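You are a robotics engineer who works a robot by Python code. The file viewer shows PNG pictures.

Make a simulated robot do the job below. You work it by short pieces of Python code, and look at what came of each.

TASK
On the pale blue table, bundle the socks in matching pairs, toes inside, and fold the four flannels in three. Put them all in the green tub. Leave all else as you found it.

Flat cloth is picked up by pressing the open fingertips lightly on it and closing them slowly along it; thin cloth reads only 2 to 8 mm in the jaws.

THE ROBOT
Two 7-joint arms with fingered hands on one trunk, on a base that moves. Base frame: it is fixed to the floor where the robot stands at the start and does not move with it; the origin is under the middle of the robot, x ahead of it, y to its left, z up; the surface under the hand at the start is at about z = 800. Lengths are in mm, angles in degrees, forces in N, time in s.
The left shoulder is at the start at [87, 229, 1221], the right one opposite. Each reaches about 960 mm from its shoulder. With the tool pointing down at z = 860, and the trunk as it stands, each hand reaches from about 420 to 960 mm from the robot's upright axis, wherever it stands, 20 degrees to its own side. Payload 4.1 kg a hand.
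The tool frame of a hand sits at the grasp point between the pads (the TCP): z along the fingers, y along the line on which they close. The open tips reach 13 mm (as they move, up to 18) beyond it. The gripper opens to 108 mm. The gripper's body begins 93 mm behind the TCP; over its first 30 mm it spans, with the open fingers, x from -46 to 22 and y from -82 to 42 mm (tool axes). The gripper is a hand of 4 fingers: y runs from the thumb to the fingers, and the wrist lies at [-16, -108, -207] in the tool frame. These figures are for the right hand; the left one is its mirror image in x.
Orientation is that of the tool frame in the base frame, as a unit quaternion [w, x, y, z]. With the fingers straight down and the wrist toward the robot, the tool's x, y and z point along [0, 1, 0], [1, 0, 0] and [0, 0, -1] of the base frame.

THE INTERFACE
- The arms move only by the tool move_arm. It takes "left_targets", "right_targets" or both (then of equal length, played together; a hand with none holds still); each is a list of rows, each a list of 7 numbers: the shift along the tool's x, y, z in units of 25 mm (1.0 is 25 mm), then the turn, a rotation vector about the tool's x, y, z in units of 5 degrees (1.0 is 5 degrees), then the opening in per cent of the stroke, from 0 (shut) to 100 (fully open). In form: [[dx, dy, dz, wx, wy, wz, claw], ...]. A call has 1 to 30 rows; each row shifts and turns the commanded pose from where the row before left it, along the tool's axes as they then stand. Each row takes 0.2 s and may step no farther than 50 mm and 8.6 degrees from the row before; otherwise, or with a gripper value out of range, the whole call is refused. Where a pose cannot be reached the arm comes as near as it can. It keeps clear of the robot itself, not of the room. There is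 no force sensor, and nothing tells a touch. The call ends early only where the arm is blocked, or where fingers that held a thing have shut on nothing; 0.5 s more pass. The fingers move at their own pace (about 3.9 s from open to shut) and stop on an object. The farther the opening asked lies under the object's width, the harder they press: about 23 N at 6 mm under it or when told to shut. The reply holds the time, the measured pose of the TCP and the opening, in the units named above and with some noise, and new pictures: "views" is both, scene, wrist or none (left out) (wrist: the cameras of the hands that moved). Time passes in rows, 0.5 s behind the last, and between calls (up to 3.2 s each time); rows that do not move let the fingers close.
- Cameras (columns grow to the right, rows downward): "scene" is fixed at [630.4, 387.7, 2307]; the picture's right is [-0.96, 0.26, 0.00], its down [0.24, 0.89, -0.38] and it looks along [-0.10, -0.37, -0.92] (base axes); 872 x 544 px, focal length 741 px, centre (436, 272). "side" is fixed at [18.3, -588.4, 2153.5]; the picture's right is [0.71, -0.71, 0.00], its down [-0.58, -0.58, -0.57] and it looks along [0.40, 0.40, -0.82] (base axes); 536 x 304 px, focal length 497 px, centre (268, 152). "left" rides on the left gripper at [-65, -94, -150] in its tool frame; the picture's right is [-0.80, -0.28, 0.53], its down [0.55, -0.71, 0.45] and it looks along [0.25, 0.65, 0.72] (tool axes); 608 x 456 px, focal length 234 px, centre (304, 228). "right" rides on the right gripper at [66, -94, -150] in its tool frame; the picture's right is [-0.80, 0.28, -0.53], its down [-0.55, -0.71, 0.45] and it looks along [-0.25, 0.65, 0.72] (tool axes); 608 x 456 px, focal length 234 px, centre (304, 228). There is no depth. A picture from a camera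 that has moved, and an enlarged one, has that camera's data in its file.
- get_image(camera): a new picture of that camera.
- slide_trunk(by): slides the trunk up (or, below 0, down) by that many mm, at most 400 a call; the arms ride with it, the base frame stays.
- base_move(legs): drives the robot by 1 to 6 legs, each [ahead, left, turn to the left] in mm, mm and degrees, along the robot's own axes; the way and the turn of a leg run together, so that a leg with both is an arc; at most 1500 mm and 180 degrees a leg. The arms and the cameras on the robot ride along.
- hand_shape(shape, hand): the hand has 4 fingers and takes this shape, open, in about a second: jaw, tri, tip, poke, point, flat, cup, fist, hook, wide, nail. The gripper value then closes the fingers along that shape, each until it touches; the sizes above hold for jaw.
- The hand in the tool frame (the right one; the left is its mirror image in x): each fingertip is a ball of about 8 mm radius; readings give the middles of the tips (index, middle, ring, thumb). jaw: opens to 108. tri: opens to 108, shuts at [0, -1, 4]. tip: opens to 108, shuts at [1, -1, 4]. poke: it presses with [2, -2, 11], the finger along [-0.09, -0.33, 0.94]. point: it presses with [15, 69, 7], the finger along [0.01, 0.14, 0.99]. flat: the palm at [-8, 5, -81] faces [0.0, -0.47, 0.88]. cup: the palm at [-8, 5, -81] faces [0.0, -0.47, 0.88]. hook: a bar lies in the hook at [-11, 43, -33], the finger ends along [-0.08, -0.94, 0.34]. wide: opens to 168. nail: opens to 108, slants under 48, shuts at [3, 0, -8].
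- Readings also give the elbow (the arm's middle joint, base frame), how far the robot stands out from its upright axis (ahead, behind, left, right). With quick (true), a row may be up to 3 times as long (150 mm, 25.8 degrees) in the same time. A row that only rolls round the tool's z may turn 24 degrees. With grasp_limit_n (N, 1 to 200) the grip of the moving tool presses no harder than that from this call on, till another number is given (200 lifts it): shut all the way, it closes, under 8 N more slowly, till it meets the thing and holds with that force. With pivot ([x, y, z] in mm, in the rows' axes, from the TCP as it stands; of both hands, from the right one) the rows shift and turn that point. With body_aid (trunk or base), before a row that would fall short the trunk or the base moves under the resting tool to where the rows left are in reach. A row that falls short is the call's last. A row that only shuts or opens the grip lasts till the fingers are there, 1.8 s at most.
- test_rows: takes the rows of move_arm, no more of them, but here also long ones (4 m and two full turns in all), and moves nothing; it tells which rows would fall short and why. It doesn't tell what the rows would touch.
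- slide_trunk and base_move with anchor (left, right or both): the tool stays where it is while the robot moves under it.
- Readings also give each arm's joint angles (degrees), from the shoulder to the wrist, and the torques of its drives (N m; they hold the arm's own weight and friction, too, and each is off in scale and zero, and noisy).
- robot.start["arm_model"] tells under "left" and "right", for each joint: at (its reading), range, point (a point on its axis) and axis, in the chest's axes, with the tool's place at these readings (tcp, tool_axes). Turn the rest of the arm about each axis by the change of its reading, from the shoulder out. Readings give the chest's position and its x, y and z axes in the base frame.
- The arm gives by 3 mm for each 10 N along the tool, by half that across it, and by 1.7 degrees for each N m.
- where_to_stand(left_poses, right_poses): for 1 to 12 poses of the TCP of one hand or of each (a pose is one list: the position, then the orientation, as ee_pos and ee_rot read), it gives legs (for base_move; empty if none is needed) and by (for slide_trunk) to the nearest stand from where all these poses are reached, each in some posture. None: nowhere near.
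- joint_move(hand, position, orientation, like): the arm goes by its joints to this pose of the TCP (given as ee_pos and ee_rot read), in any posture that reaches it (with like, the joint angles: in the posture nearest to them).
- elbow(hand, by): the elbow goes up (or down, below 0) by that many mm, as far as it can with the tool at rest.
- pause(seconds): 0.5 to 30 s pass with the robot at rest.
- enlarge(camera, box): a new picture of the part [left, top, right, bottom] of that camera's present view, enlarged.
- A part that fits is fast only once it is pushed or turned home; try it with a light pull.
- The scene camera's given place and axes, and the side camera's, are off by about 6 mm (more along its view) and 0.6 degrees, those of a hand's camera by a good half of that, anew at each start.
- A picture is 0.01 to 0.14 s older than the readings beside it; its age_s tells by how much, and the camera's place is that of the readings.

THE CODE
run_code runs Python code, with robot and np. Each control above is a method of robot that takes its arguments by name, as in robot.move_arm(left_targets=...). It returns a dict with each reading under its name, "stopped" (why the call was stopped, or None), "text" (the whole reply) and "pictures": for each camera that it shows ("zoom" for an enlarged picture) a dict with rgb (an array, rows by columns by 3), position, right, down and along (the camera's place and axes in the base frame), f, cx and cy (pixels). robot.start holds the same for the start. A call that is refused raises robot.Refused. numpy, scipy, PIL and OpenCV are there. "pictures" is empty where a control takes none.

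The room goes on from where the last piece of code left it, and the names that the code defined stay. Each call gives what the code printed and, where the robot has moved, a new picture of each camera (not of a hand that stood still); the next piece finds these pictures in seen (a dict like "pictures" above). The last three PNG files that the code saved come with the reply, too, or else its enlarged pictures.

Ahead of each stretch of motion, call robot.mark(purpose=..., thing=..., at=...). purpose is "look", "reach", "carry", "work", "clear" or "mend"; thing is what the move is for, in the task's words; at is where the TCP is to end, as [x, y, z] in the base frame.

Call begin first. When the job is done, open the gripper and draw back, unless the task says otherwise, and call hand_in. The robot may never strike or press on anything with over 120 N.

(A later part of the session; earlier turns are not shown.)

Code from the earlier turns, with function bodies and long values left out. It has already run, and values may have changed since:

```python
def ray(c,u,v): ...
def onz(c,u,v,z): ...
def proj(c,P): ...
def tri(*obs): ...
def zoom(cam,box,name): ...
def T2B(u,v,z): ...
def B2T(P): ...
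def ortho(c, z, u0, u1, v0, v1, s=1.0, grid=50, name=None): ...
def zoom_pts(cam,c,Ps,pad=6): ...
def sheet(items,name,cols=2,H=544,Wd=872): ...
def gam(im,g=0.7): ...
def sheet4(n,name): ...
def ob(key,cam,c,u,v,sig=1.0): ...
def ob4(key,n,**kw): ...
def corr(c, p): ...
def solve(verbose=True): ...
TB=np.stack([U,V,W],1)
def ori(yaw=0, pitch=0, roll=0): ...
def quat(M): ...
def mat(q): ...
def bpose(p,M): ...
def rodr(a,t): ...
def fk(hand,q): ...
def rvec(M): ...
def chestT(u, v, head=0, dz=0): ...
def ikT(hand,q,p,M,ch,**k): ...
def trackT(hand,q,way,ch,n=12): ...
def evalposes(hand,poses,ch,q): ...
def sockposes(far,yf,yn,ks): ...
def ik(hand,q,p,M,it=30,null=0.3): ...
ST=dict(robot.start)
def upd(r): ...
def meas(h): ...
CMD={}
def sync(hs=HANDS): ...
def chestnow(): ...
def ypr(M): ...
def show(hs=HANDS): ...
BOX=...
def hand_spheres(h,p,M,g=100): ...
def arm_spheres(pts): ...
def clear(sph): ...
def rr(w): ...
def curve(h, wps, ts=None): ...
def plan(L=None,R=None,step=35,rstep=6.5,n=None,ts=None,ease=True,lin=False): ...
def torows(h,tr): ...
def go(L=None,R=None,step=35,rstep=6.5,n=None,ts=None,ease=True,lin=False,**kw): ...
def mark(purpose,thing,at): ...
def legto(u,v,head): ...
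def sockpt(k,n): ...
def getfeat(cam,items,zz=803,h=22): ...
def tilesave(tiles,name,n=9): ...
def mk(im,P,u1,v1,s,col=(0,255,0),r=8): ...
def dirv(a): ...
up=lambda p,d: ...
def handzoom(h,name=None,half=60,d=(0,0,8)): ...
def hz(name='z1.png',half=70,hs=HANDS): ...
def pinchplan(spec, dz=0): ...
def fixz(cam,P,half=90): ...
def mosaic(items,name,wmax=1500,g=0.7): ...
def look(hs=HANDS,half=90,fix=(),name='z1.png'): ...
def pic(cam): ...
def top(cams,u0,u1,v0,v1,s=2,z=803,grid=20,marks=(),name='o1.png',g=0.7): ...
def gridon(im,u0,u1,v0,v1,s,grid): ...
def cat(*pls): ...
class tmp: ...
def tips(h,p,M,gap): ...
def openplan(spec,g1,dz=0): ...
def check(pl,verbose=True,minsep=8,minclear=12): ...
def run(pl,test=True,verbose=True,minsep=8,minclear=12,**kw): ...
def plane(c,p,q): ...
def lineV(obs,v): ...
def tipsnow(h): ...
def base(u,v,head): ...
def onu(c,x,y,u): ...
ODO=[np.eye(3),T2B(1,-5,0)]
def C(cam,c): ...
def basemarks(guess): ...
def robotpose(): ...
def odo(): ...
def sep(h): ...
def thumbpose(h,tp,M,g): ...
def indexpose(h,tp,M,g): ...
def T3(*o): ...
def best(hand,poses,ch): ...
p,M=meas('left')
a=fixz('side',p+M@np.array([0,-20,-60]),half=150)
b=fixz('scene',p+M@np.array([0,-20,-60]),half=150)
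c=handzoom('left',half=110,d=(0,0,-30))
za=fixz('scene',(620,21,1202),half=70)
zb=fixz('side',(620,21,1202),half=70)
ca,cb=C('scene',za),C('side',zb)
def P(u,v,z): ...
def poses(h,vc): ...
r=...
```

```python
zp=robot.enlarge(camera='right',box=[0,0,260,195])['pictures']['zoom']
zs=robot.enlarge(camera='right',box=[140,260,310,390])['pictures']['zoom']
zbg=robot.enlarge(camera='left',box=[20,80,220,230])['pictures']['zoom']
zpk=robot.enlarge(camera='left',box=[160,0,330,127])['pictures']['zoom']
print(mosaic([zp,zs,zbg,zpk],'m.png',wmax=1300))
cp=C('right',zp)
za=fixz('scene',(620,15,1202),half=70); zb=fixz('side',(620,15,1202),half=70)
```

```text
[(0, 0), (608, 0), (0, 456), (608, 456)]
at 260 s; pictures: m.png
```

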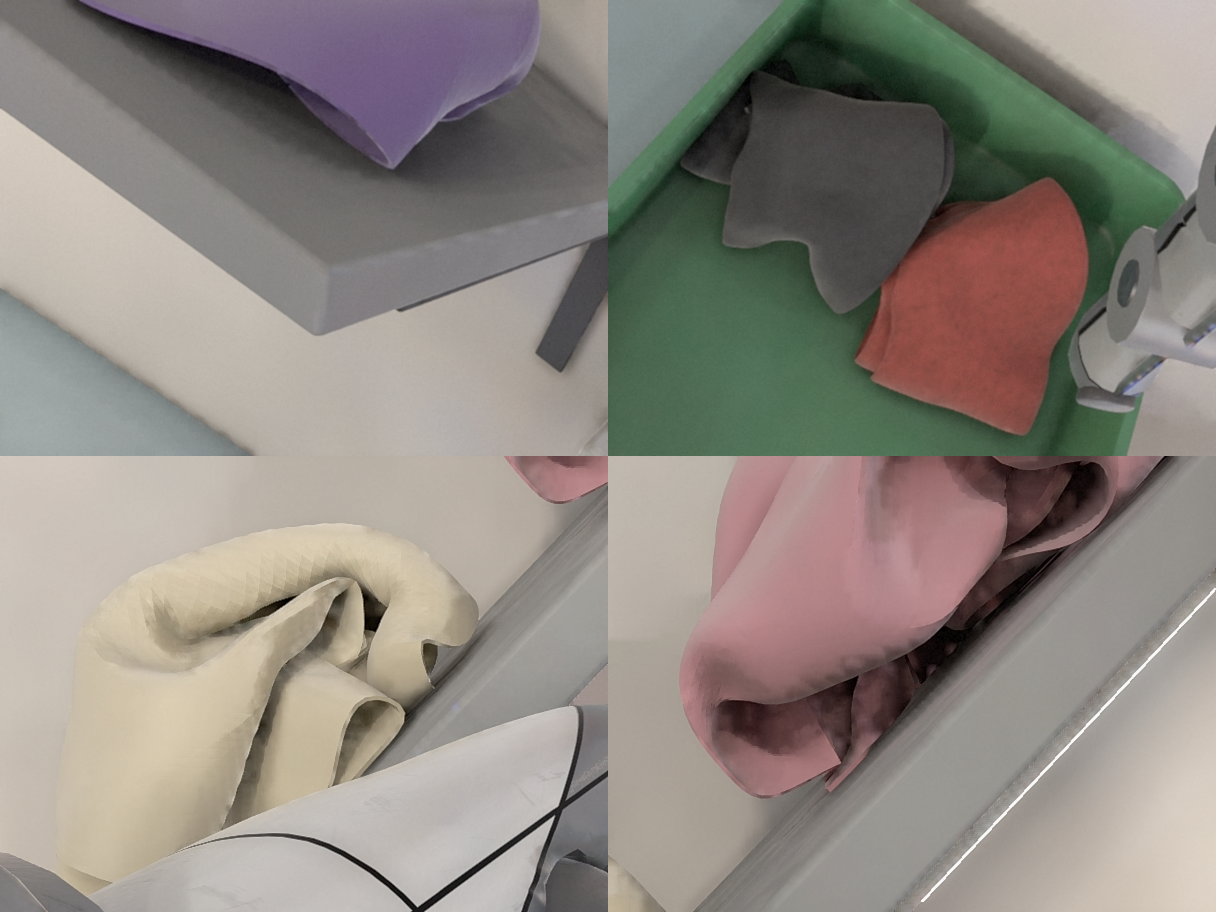

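```python
zc=fixz('scene',(582,-318,1200),half=50); zd=fixz('side',(582,-318,1190),half=50); print(mosaic([zc,zd],'m.png'))
def onu(c,x,y,u):
    p,d=ray(c,x,y); p=B2T(p); d=TB.T@d; return (p+d*(u-p[0])/d[0]).round(1)
def onv(c,x,y,v):
    p,d=ray(c,x,y); p=B2T(p); d=TB.T@d; return (p+d*(v-p[1])/d[1]).round(1)
def oz(c,x,y,z): return B2T(onz(c,x,y,z)).round(1)
print(onu(cp,322,265,581),onu(cp,318,335,581),onu(cp,5,30,581),onu(cp,2,110,581))
ck=C('left',zpk)
for u in(581,600,620,650): print(u,onu(ck,925-608,897-456,u),onu(ck,1214-608,590-456,u))
print('edge low',onu(ck,905-608,893-456,581),onu(ck,1210-608,575-456,581),'edge top',onu(ck,700-608,905-456,581),onu(ck,1190-608,458-456,581))
```

```text
[(0, 0), (872, 0)]
[ 581.  -317.4 1198.8] [ 581.  -319.2 1182.6] [ 581.  -255.6 1197.7] [ 581.  -252.  1181.1]
581 [ 581.   276.3 1181.5] [ 581.   179.2 1181.6]
600 [ 600.   272.3 1178.1] [ 600.   165.9 1178.2]
620 [ 620.   268.  1174.5] [ 620.   151.9 1174.6]
650 [ 650.   261.6 1169.1] [ 650.   131.  1169.2]
edge low [ 581.   279.1 1185. ] [ 581.   178.4 1184.4] edge top [ 581.   311.7 1210.4] [ 581.   170.3 1202.8]
at 260 s; pictures: m.png
```

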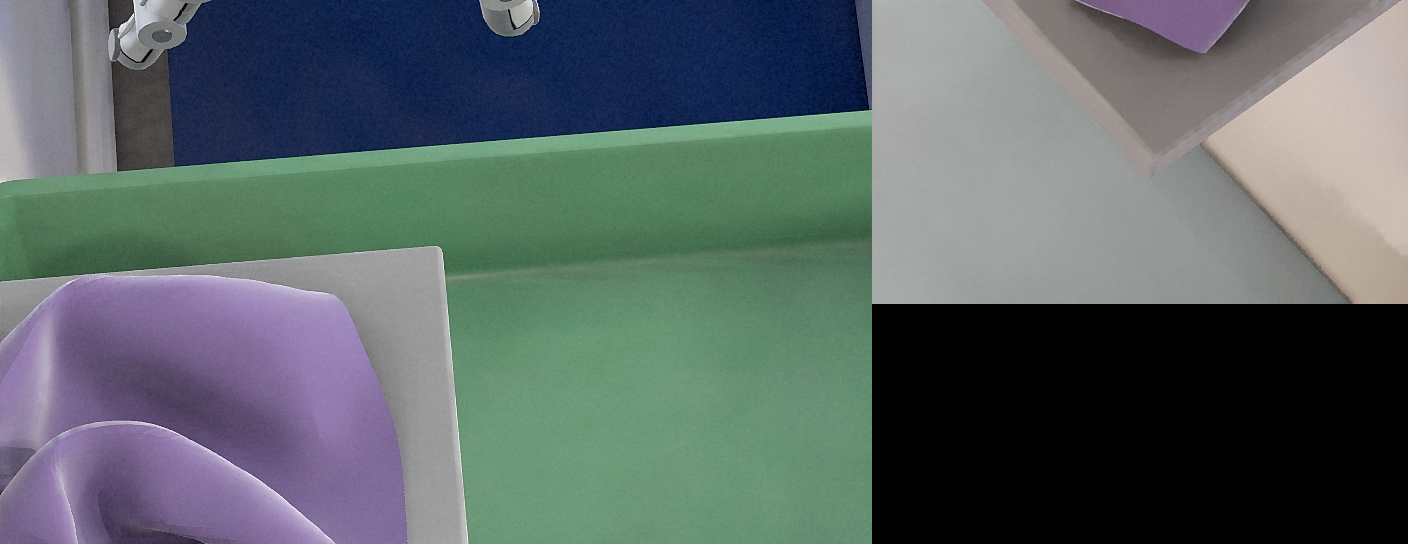

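```python
BOX['shelf']=([581,-322,1176],[810,520,1201])
def tipclear(pl):
    out={}
    for h,tr in pl.items():
        out[h]=min((round(clear([(t,8)])[0]),clear([(t,8)])[1],i,k) for i,(p,M,g) in enumerate(tr) for k,t in enumerate(tips(h,p,M,max(g,0)*1.08)))
    return out
Ms=ori(12,48); pre=indexpose('right',(631,17,1232),Ms,60)
print(pre[0].round(), [t.round() for t in tips('right',pre[0],Ms,65)])
pl=plan(R=[((500,-360,1175),ori(6,22),60),((485,-150,1205),ori(9,38),60),((535,-10,1212),Ms,60),pre],
        L=[((500,315,1070),ori(-28,18),60),((475,280,1045),ori(-38,32),60),((455,250,1030),ori(-46,42),60),((450,240,1025),ori(-50,45),60)])
print(tipclear(pl)); check(pl,minclear=0)
```

```text
[ 602.    9. 1205.] [array([ 631.,   17., 1232.]), array([ 578.,    2., 1173.])]
{'left': (85, 'shelf', 0, 0), 'right': (-4, 'shelf', 17, 1)}
left 18 rows; clearance (20, 'shelf', 0) joint margin 43 err 0 q [27, 57, -52, 91, 8, 19, 49]
right 18 rows; clearance (21, 'shelf', 17) joint margin 25 err 0 q [66, 35, -75, 87, -17, -52, 98]
arms apart 201 at 17 | every row is in reach
at 260 s; pictures: scene, side
```

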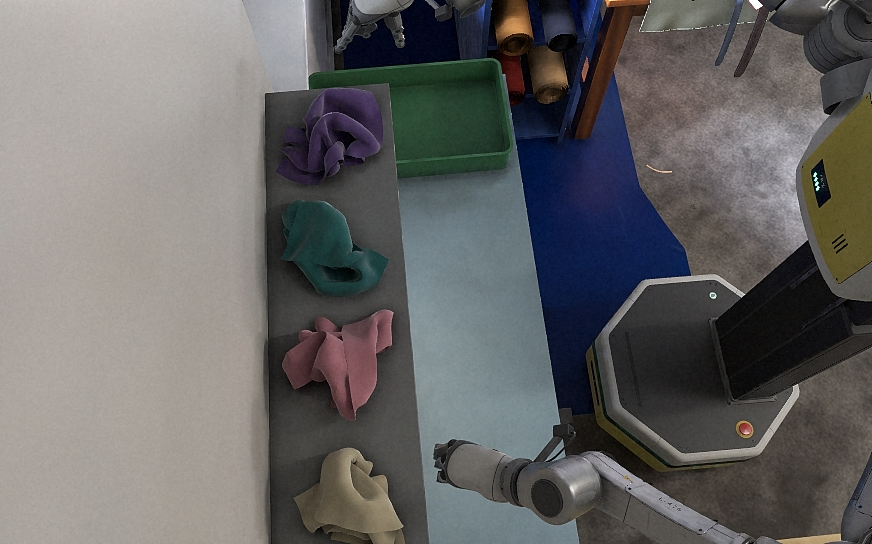

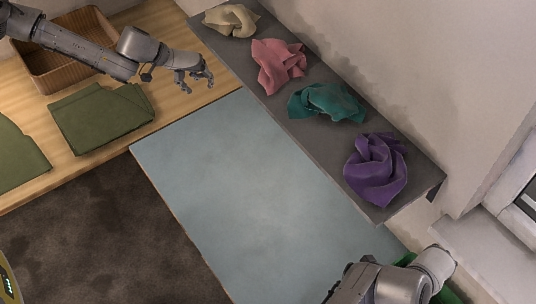

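```python
pre=indexpose('right',(626,16,1232),Ms,75)
pl=plan(R=[((500,-360,1175),ori(6,22),75),((485,-150,1195),ori(9,38),75),((535,-10,1200),Ms,75),pre],
        L=[((500,315,1070),ori(-28,18),60),((475,280,1045),ori(-38,32),60),((455,250,1030),ori(-46,42),60),((450,240,1025),ori(-50,45),60)])
print(tipclear(pl)); run(pl); show()
print(tipsnow('right').round())
zr=handzoom('right',half=75,d=(0,25,0)); za=fixz('scene',(612,15,1202),half=70); zb=fixz('side',(612,15,1202),half=70)
print(mosaic([zr,zb,za],'m.png',wmax=1200))
```

```text
{'left': (85, 'shelf', 0, 0), 'right': (16, 'shelf', 17, 1)}
left 18 rows; clearance (20, 'shelf', 0) joint margin 43 err 0 q [27, 57, -52, 91, 8, 19, 49]
right 18 rows; clearance (33, 'shelf', 17) joint margin 25 err 0 q [65, 35, -75, 89, -18, -53, 98]
arms apart 201 at 17 | every row is in reach 
left at [ 452.7  239.6 1025.4] ypr [-49.8  44.9  -0. ] err [ 2.7 -0.4  0.4] gap 64.9 q [27, 57, -52, 92, 6, 17, 50] elbow [  20.  551. 1170.]
right at [ 593.6    6.3 1199.3] ypr [12.1 47.9  0. ] err [ 2.  -1.1  0.7] gap 81.8 q [67, 38, -78, 90, -17, -53, 102] elbow [ 213. -358. 1272.]
t 264.7 chest [-220.   27. 1359.] head -0.2 stopped None
[[ 629.   13. 1233.]
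 [ 555.  -11. 1230.]
 [ 551.  -31. 1234.]
 [ 566.   -5. 1161.]]
[(0, 0), (608, 0), (0, 456)]
at 265 s; pictures: scene, right, left, side, m.png
```

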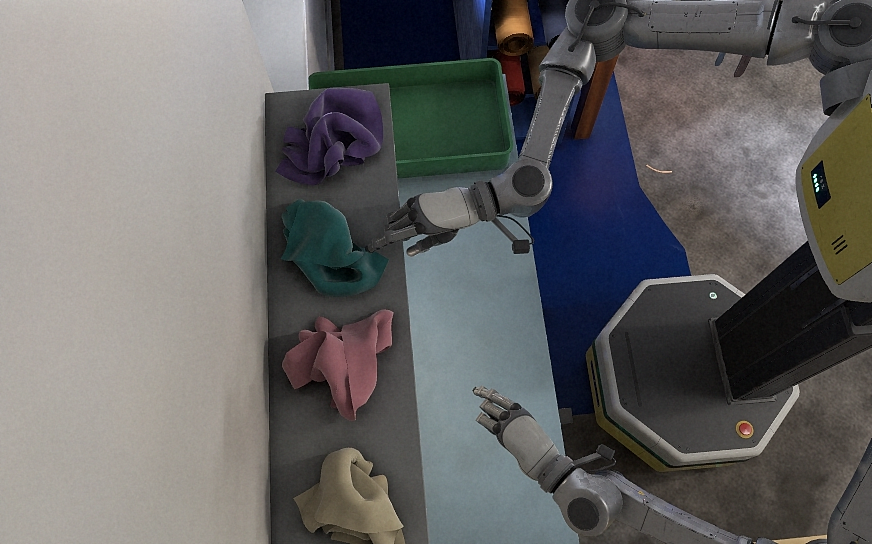

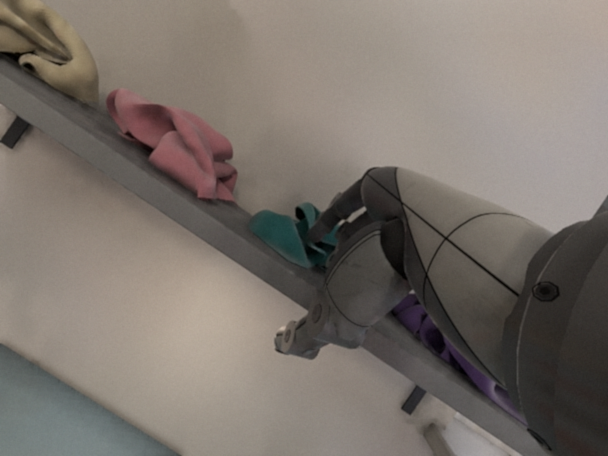

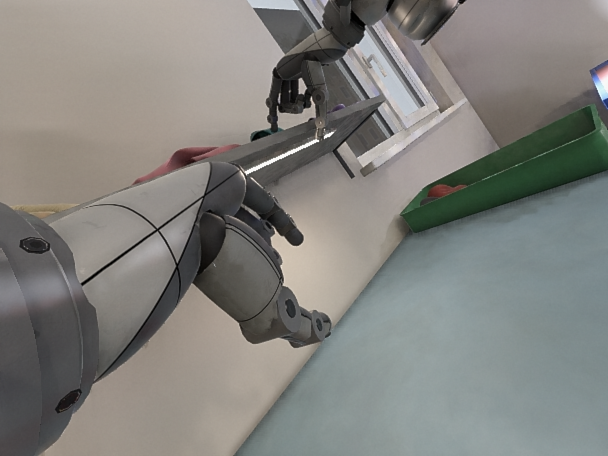

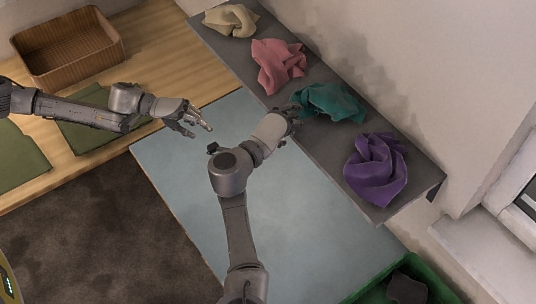

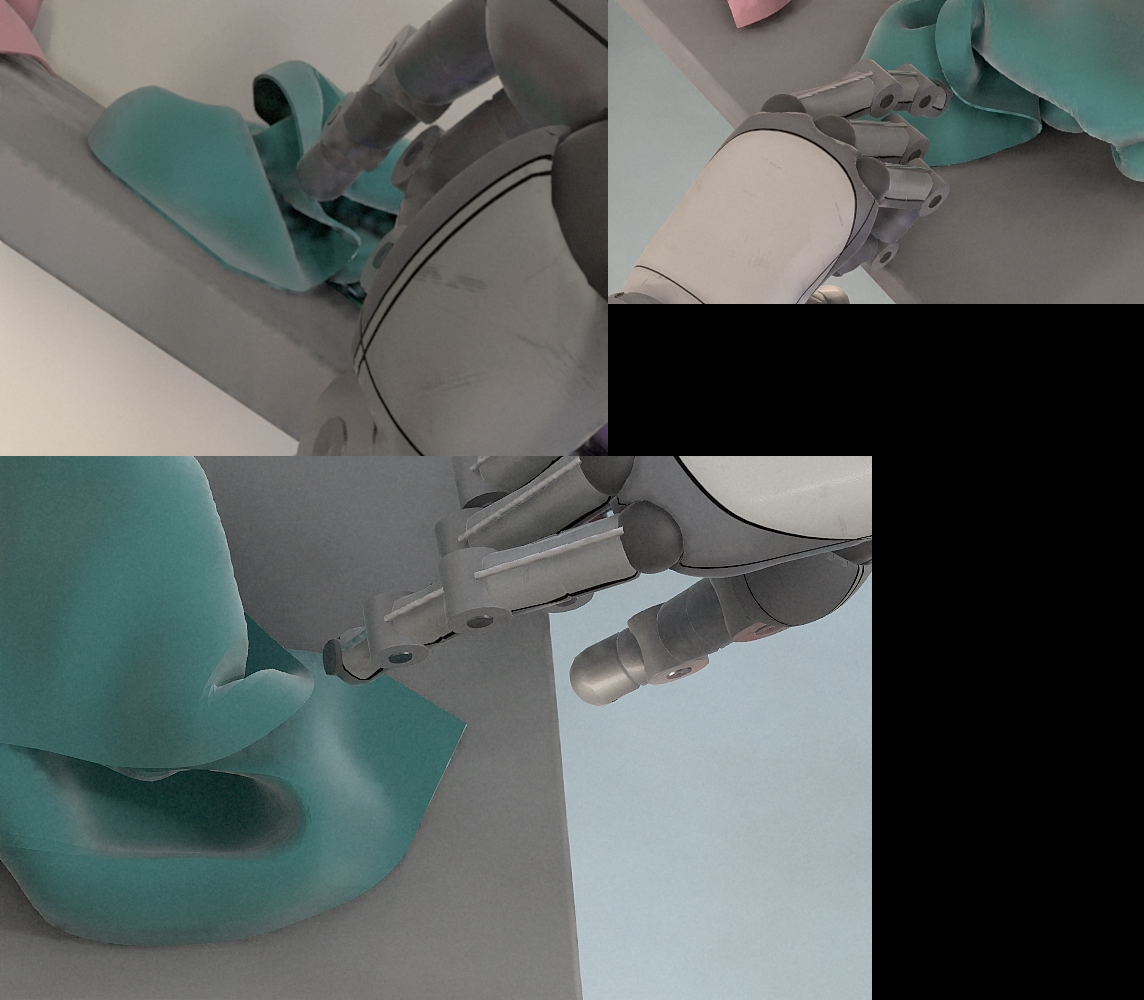

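```python
ca,cb,cr=C('scene',za),C('side',zb),C('right',zr)
T=tipsnow('right')
print(proj(ca,np.array([TB@T[0],TB@T[3]])).round(), 'seen index (352,205) thumb (598,222)')
print(proj(cr,np.array([TB@T[0]])).round(), proj(cb,np.array([TB@T[0]])).round())
print('corner',oz(ca,466,724-456,1202),'edge',oz(ca,552,640-456,1200),oz(ca,580,980-456,1200))
print('corner by hand',proj(cr,np.array([TB@oz(ca,466,724-456,1202)])).round())
print('hump',T3((ca,335,745-456),(cr,243,112)),T3((ca,395,860-456),(cr,90,140)),T3((ca,466,724-456),(cr,222,262)))
print(onu(cr,2,243,581),onu(cr,298,441,581),onu(cr,10,150,581),onu(cr,320,360,581))
```

```text
[[365. 229.]
 [608. 249.]] seen index (352,205) thumb (598,222)
[[321. 169.]] [[309.  91.]]
corner [ 604.4   14.1 1202. ] edge [ 579.4   -9.2 1200. ] [ 579.8   89.3 1200. ]
corner by hand [[254. 277.]]
hump (array([ 638.,   36., 1235.]), [4.5, 4.5]) (array([ 624.,   61., 1207.]), [7.3, 7.3]) (array([ 604.,   19., 1202.]), [4.1, 4.1])
[ 581.    63.9 1181.3] [ 581.   -11.4 1181.9] [ 581.    73.5 1198.4] [ 581.    -5.3 1198.8]
at 265 s; pictures: none, as the robot has not moved
```

```python
ODO[1]=ODO[1]+TB@np.array([-2.5,7,0])
BOX['shelf']=([579,-322,1178],[810,520,1200])
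mark('reach','teal flannel corner',(570,22,1202))
with tmp() as t:
    t.add(plan(R=[indexpose('right',(626,26,1222),Ms,75),indexpose('right',(625,28,1207.5),Ms,75)],n=4))
    t.add(plan(R=[indexpose('right',(577,24,1207.5),Ms,75)],n=5))
print(tipclear(t.pl)); run(t.pl,minclear=5); show(['right'])
print(tipsnow('right').round(1))
zr=handzoom('right',half=75,d=(0,25,0)); za=fixz('scene',(590,20,1202),half=70); zl=zoom_pts('left',pic('left'),[TB@P(570+a,20,1200+b) for a in(-60,60) for b in(-50,50)])
print(mosaic([zr,zl,za],'m.png',wmax=1300))
```

```text
{'right': (0, 'shelf', 3, 0)}
right 9 rows; clearance (18, 'shelf', 3) joint margin 47 err 0 q [62, 36, -76, 97, -21, -60, 98]
arms apart 178 at 3 | every row is in reach 
right at [ 543.9   14.9 1175.2] ypr [12.1 48.  -0. ] err [ 1.3 -0.5  1.1] gap 81.9 q [64, 38, -79, 98, -21, -60, 102] elbow [ 202. -367. 1250.]
t 266.9 chest [-220.   27. 1359.] head -0.2 stopped None
[[ 579.2   22.1 1208.6]
 [ 505.6   -2.4 1206.3]
 [ 500.9  -22.  1210. ]
 [ 516.2    3.6 1137.1]]
[(0, 0), (608, 0), (0, 456)]
at 267 s; pictures: scene, right, side, m.png
```

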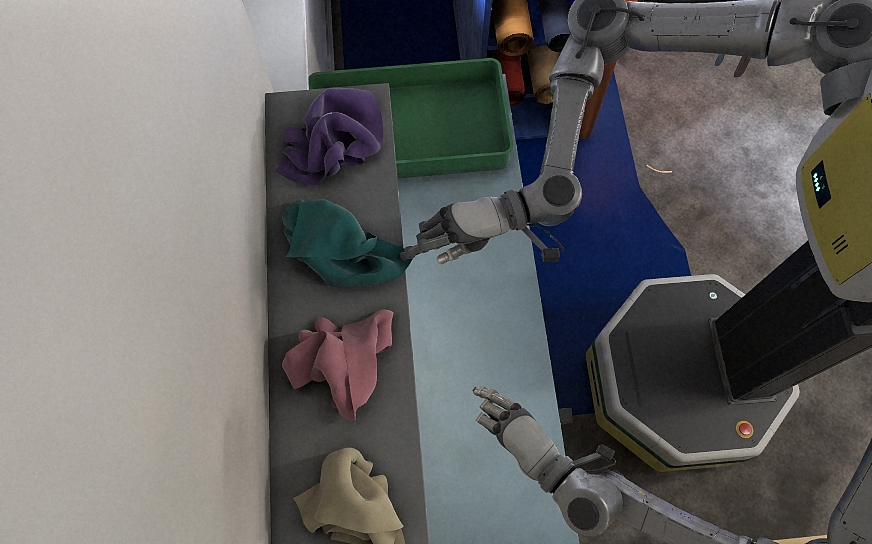

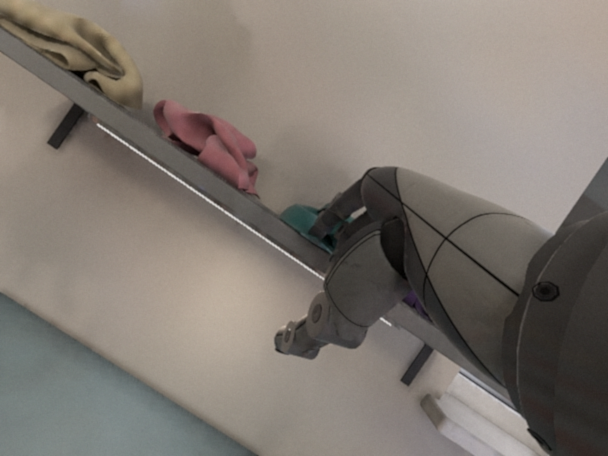

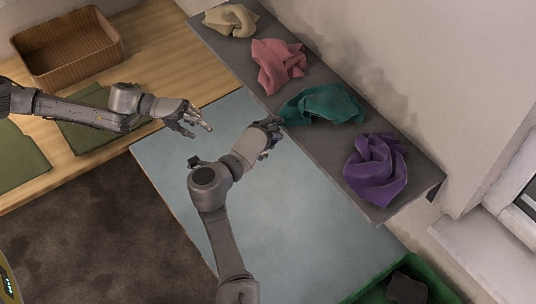

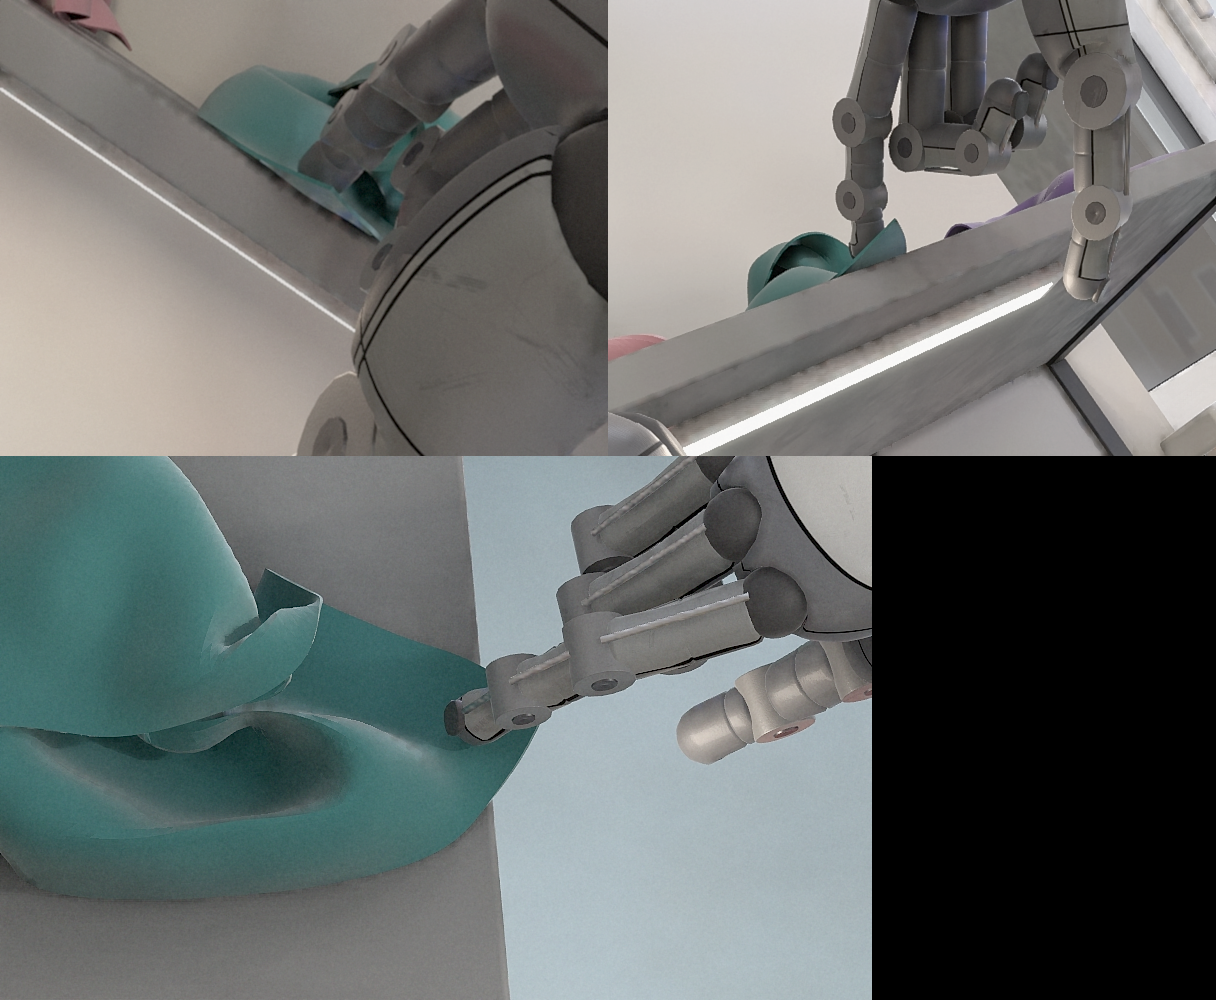

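```python
def closeplan(spec,d=(0,0,0),Mend=None,g1=0,rate=5.0):
    # spec: hand -> 'index' | 'thumb' | 'mid' : that tip stays (plus shift d) while the grip goes to g1
    N=int(np.ceil(max(abs(CMD[h][2]-g1) for h in spec)/rate)); out={}
    for h,k in spec.items():
        p,M,g=CMD[h]; T=tips(h,p,M,max(g*1.08,2)); a={'index':T[0],'thumb':T[1],'mid':(T[0]+T[1])/2}[k]; tr=[]
        dd=np.array(d[h] if isinstance(d,dict) else d,float); dw=rvec(Mend[h]@M.T) if Mend else np.zeros(3)
        for i in range(1,N+1):
            gi=g+(g1-g)*i/N; Mi=rr(dw*i/N)@M; T0=tips(h,[0,0,0],Mi,max(gi*1.08,2)); o={'index':T0[0],'thumb':T0[1],'mid':(T0[0]+T0[1])/2}[k]
            tr.append((a+dd*i/N-o,Mi,(gi if gi>=9 else 0) if g1<g else max(gi,13)))
        if g1==0: tr.append(tr[-1])
        out[h]=tr
    return out
pl=closeplan({'right':'index'},d=(-2.5,0,0.5)); print(tipclear(pl))
run(pl,minclear=5,grasp_limit_n=10); show(['right']); print(sep('right'),tipsnow('right').round(1))
zr=handzoom('right',half=60,d=(0,0,0)); za=fixz('scene',(580,20,1202),half=70); zl=zoom_pts('left',pic('left'),[TB@P(570+a,20,1200+b) for a in(-60,60) for b in(-50,50)])
print(mosaic([zr,zl,za],'m.png',wmax=1300))
```

```text
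{'right': (0, 'shelf', 0, 0)}
right 16 rows; clearance (33, 'shelf', 0) joint margin 47 err 0 q [64, 34, -73, 94, -17, -58, 94]
arms apart 196 at 0 | every row is in reach 
right at [ 568.1   20.  1205.9] ypr [12.1 48.  -0. ] err [ 2.2 -0.9  1.9] gap 0.0 q [67, 37, -78, 95, -16, -58, 100] elbow [ 212. -357. 1271.]
t 270.6 chest [-220.   27. 1358.] head -0.2 stopped None
16.3 [[ 575.7   23.4 1208.3]
 [ 529.8    2.6 1237. ]
 [ 525.1  -17.  1240.7]
 [ 564.3   20.2 1197.1]]
[(0, 0), (608, 0), (0, 456)]
at 271 s; pictures: scene, right, side, m.png
```

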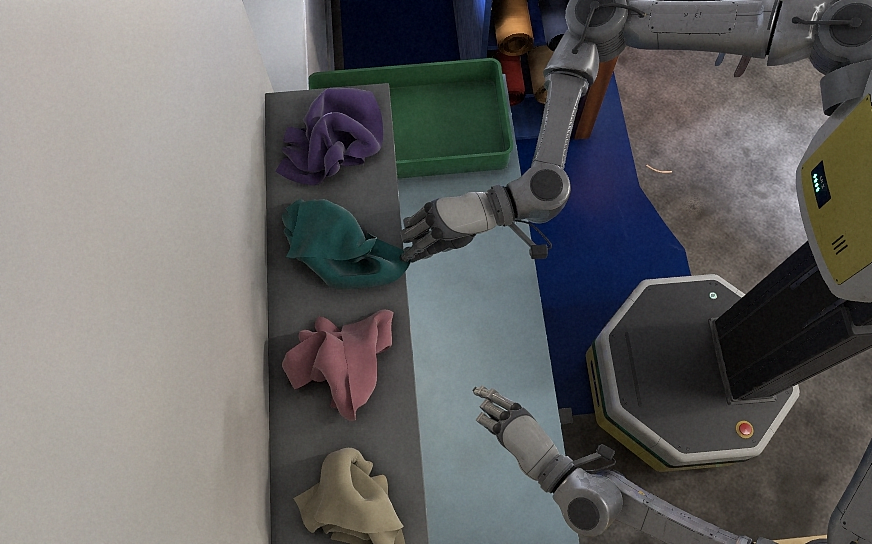

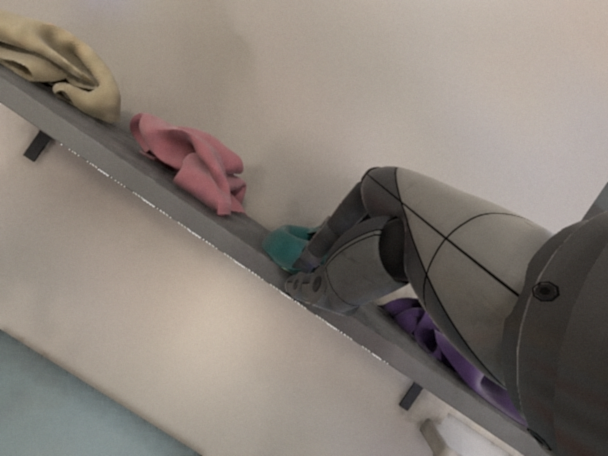

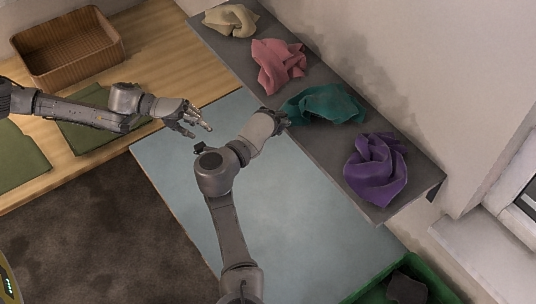

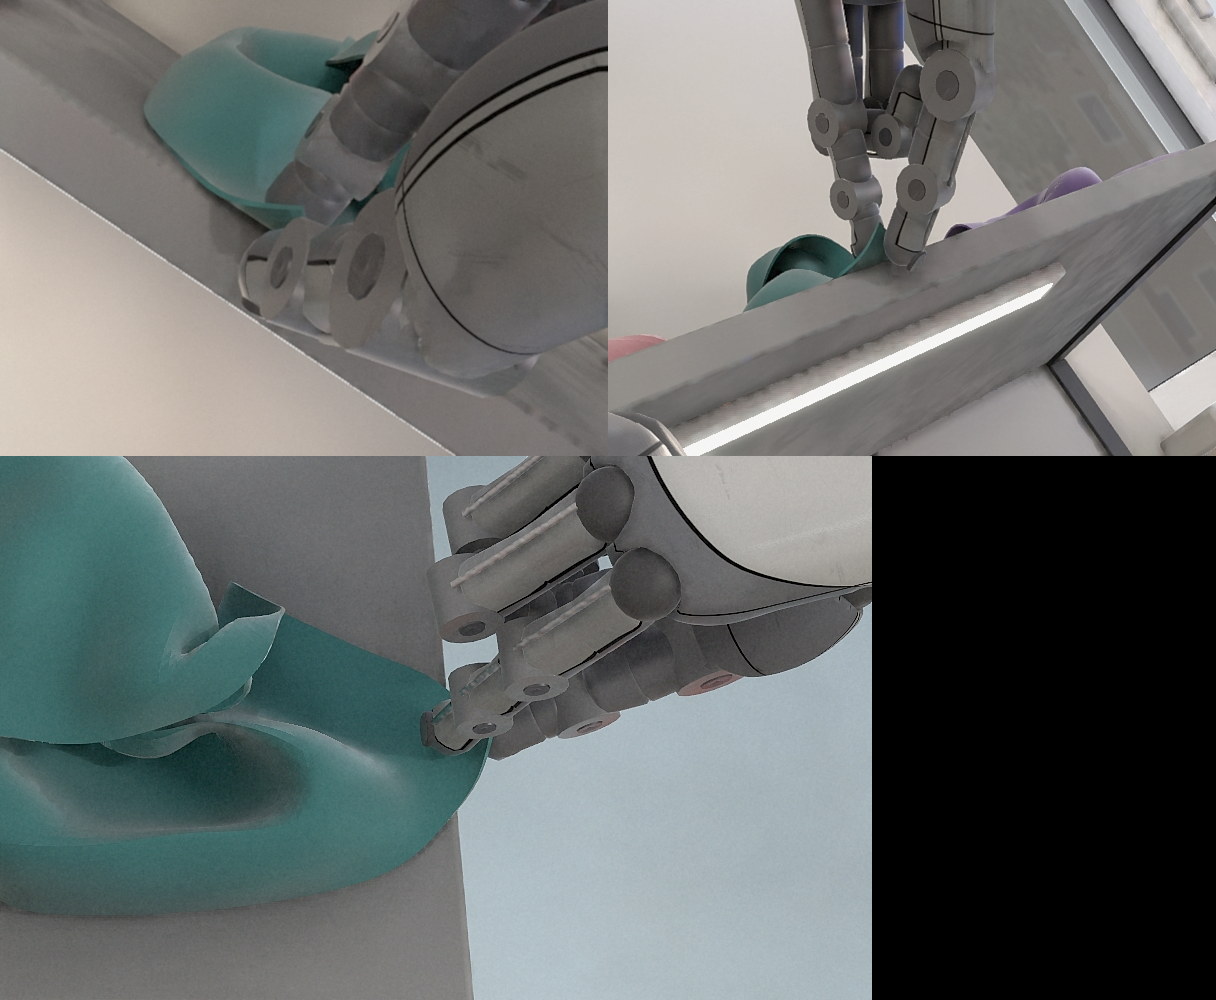

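```python
mark('carry','teal flannel',(410,0,1290))
pl=plan(R=[((550,18,1250),ori(12,48),0),((490,10,1310),ori(14,46),0),((430,0,1315),ori(16,44),0),((410,-5,1295),ori(16,42),0)],step=28)
run(pl); show(['right']); print(sep('right'))
def hangview(ctr=(420,0,1080),half=260,hs=('left',),name='m.png'):
    it=[fixz('scene',ctr,half=half*.8),fixz('side',ctr,half=half*1.1)]
    for h in hs:
        c=pic(h); it.append(zoom_pts(h,c,[TB@(np.array(ctr,float)+[0,0,b])+c['right']*a for a in(-60,60) for b in(-half,half)]))
    o=mosaic(it,name,wmax=1500); print(o); return [C(n,z) for n,z in zip(('scene','side')+tuple(hs),it)]
cs=hangview()
```

```text
right 10 rows; clearance (49, 'shelf', 0) joint margin 13 err 0 q [71, 49, -73, 131, 1, -79, 89]
arms apart 206 at 0 | every row is in reach 
right at [ 411.8   -6.4 1295.9] ypr [16.2 42.2  0. ] err [ 1.8 -1.4  0.9] gap 0.0 q [72, 51, -75, 132, 0, -78, 92] elbow [ 190. -426. 1341.]
t 273.1 chest [-220.   27. 1361.] head -0.2 stopped None
13.2
[(0, 0), (872, 0), (0, 544)]
at 273 s; pictures: scene, right, side, m.png
```

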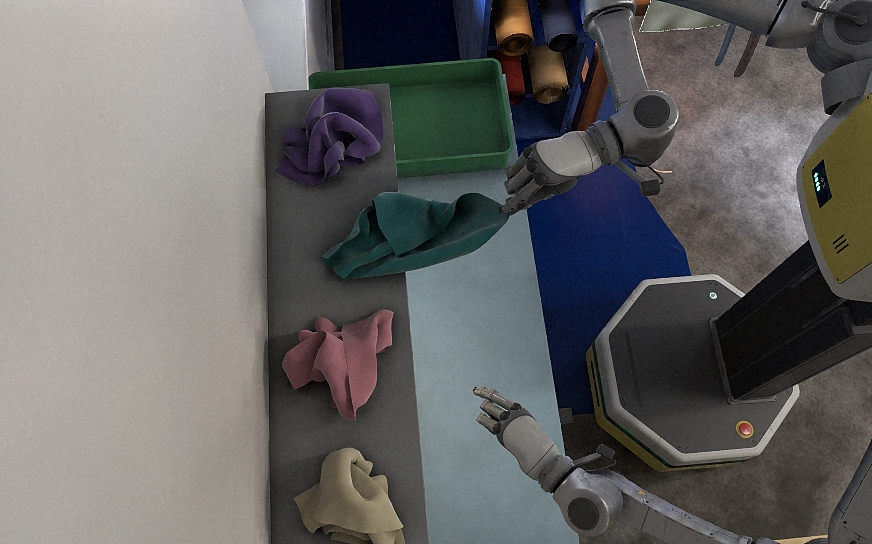

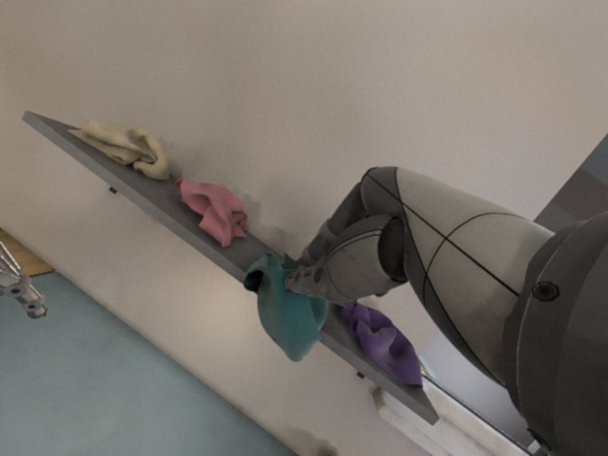

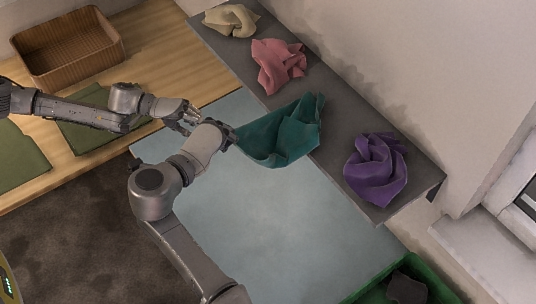

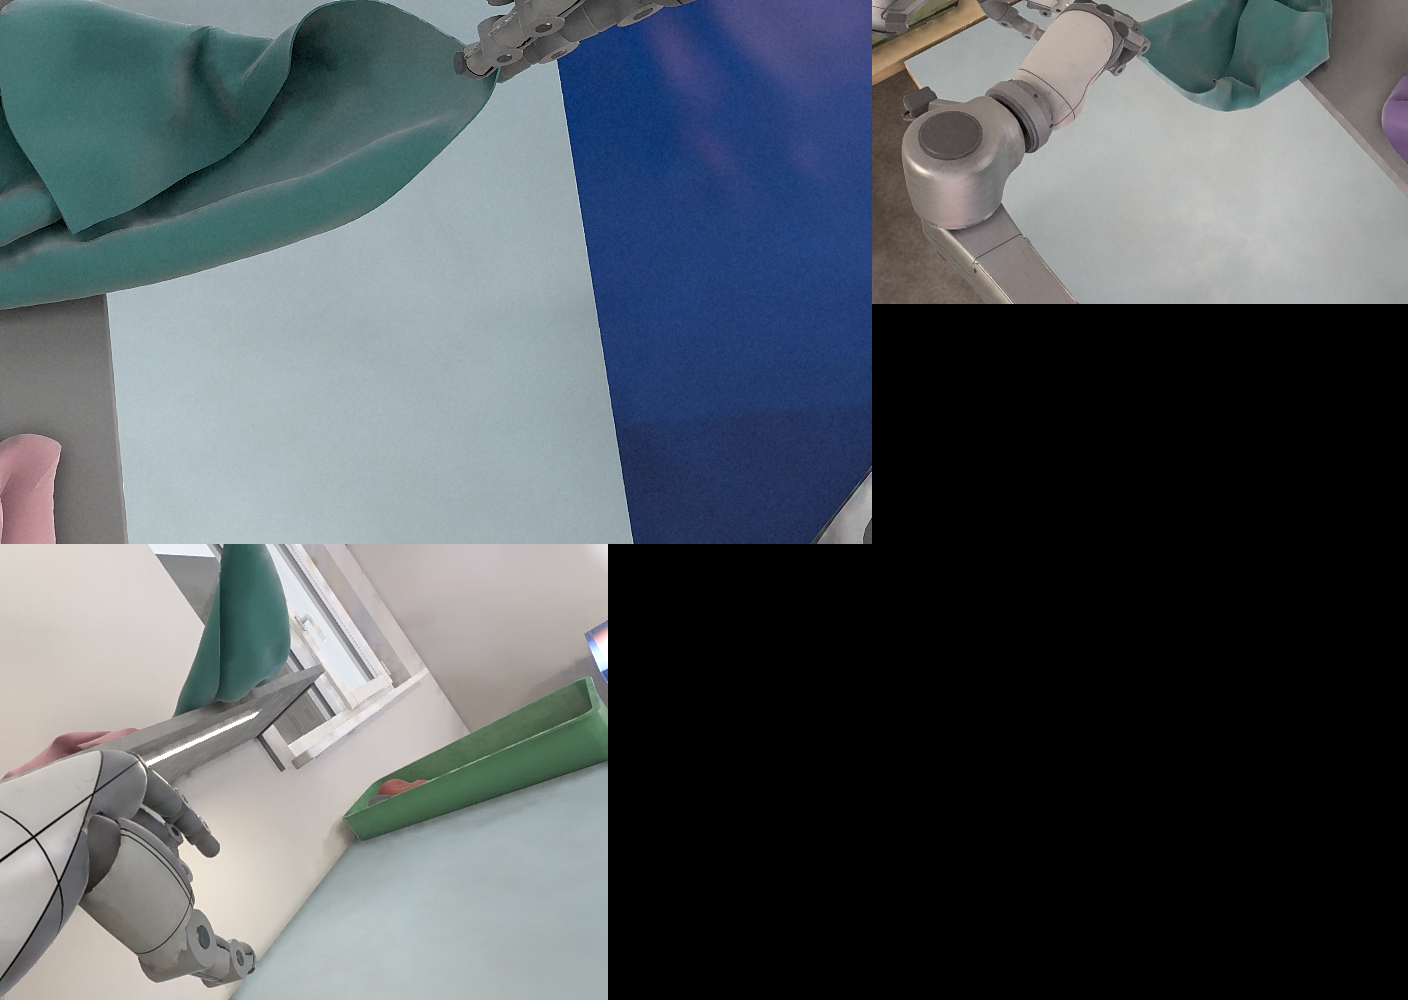

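```python
pl=plan(R=[((430,-5,1420),ori(18,50),0),((435,-5,1530),ori(20,55),0),((420,-5,1440),ori(20,48),0),((420,-5,1290),ori(18,40),0)],step=36)
run(pl); show(['right']); print(sep('right'))
cs=hangview()
```

```text
right 15 rows; clearance (196, 'shelf', 14) joint margin 13 err 0 q [72, 50, -74, 129, 4, -74, 89]
arms apart 318 at 14 | every row is in reach 
right at [ 421.8   -5.9 1290.7] ypr [18.1 40.  -0. ] err [ 1.8 -0.9  0.7] gap 0.0 q [73, 52, -75, 130, 4, -73, 91] elbow [ 188. -431. 1345.]
t 277.9 chest [-220.   27. 1359.] head -0.2 stopped None
13.2
[(0, 0), (872, 0), (0, 544)]
at 278 s; pictures: scene, right, side, m.png
```

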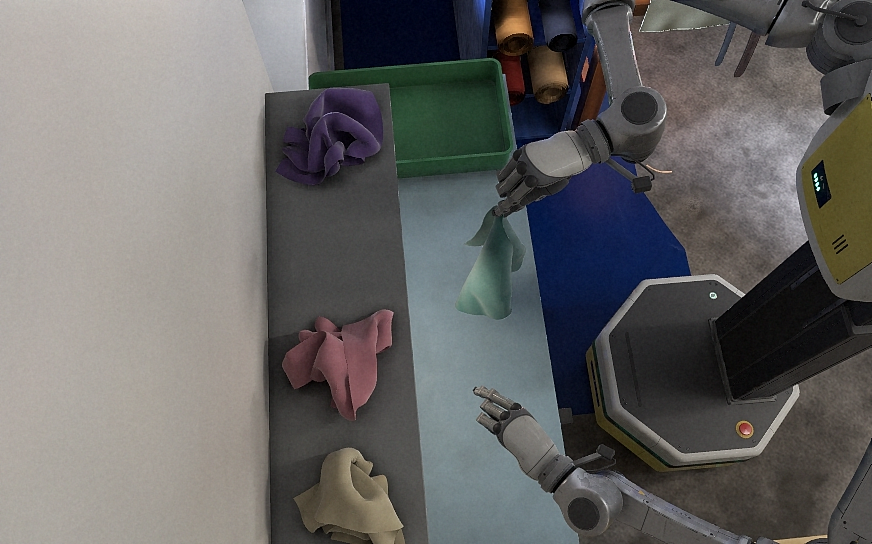

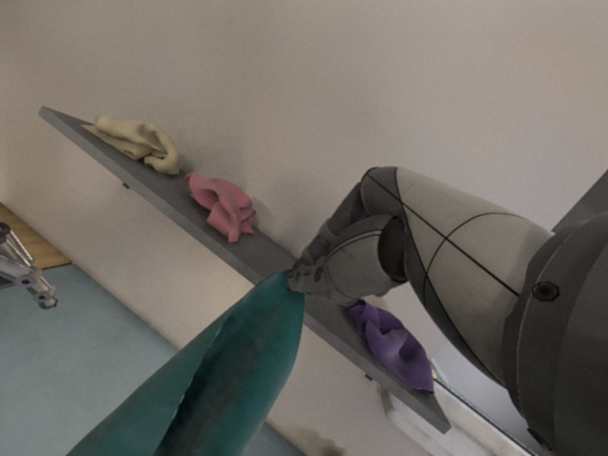

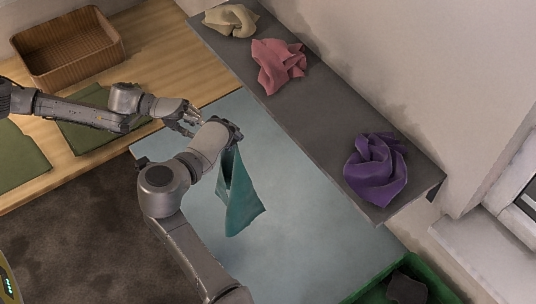

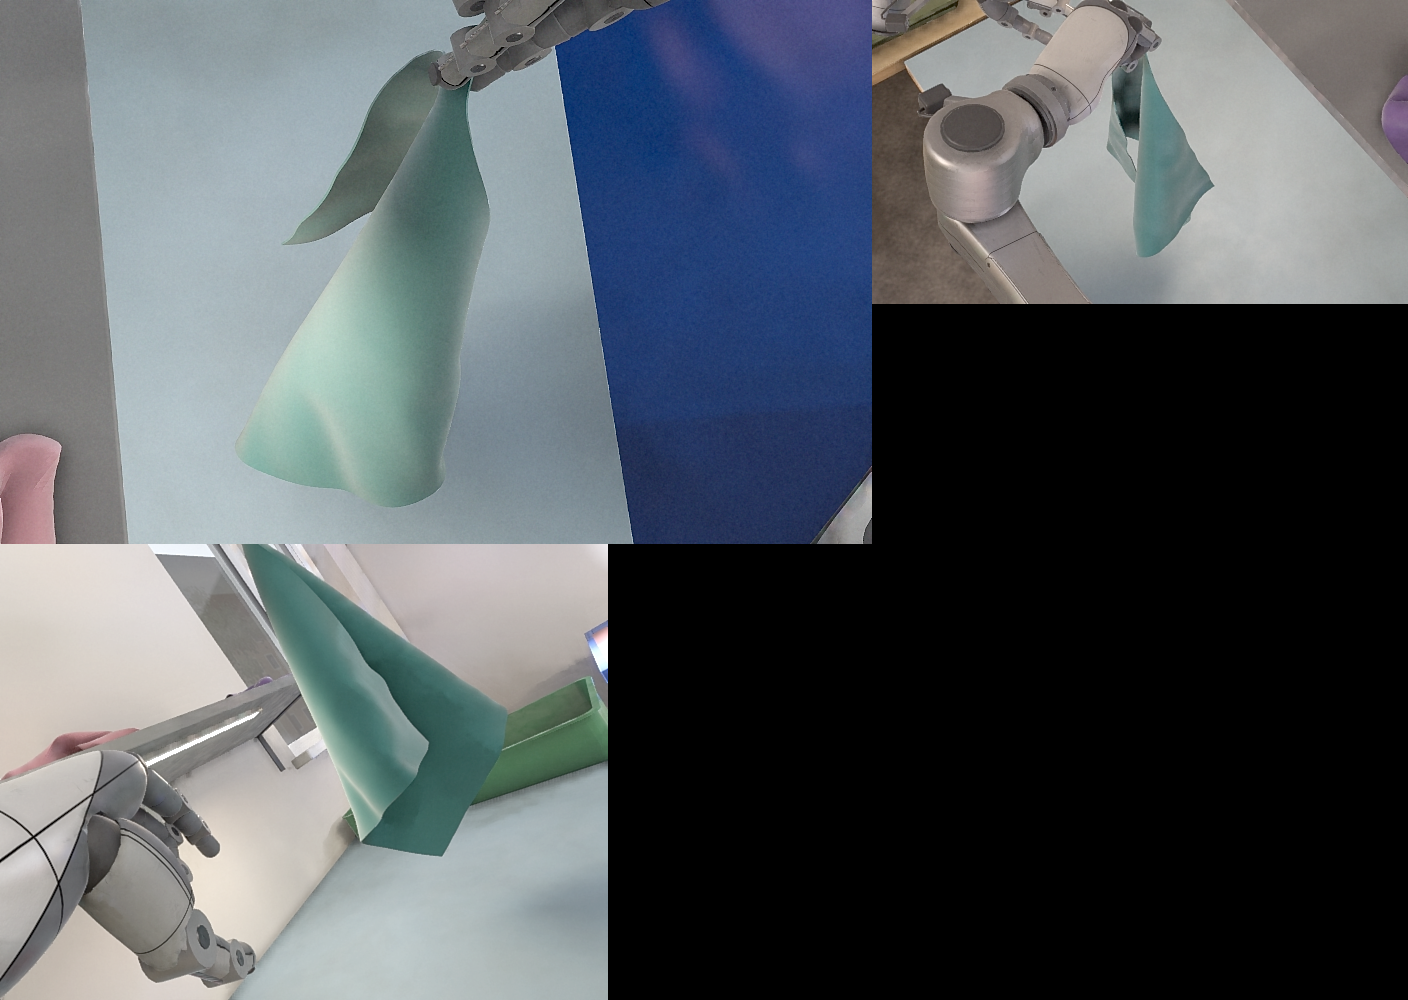

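```python
cl=pic('left'); zl=robot.enlarge(camera='left',box=[290,90,590,315])['pictures']['zoom']
za=fixz('scene',(410,20,1040),half=170); zb=fixz('side',(410,0,1040),half=140); zr=robot.enlarge(camera='right',box=[0,228,304,456])['pictures']['zoom']
print(mosaic([za,zb,zl,zr],'m.png',wmax=1500)); ca,cb,cl,cr=C('scene',za),C('side',zb),C('left',zl),C('right',zr)
print('B',T3((cs[0],282,244),(cs[1],1214-872,185)))
print('D?',T3((cs[2],429,198),(cs[1],1108-872,150)),T3((cs[2],429,198),(cs[1],1137-872,178)),T3((cs[2],429,198),(cs[0],443,483)))
```

```text
[(0, 0), (872, 0), (0, 544), (608, 544)]
B (array([ 487.,  -51., 1010.]), [1.3, 1.3])
D? (array([ 393.,   50., 1024.]), [13.2, 13.2]) (array([ 405.,    3., 1016.]), [10.2, 10.2]) (array([ 399.,   75., 1018.]), [26.2, 26.2])
at 281 s; pictures: m.png
```

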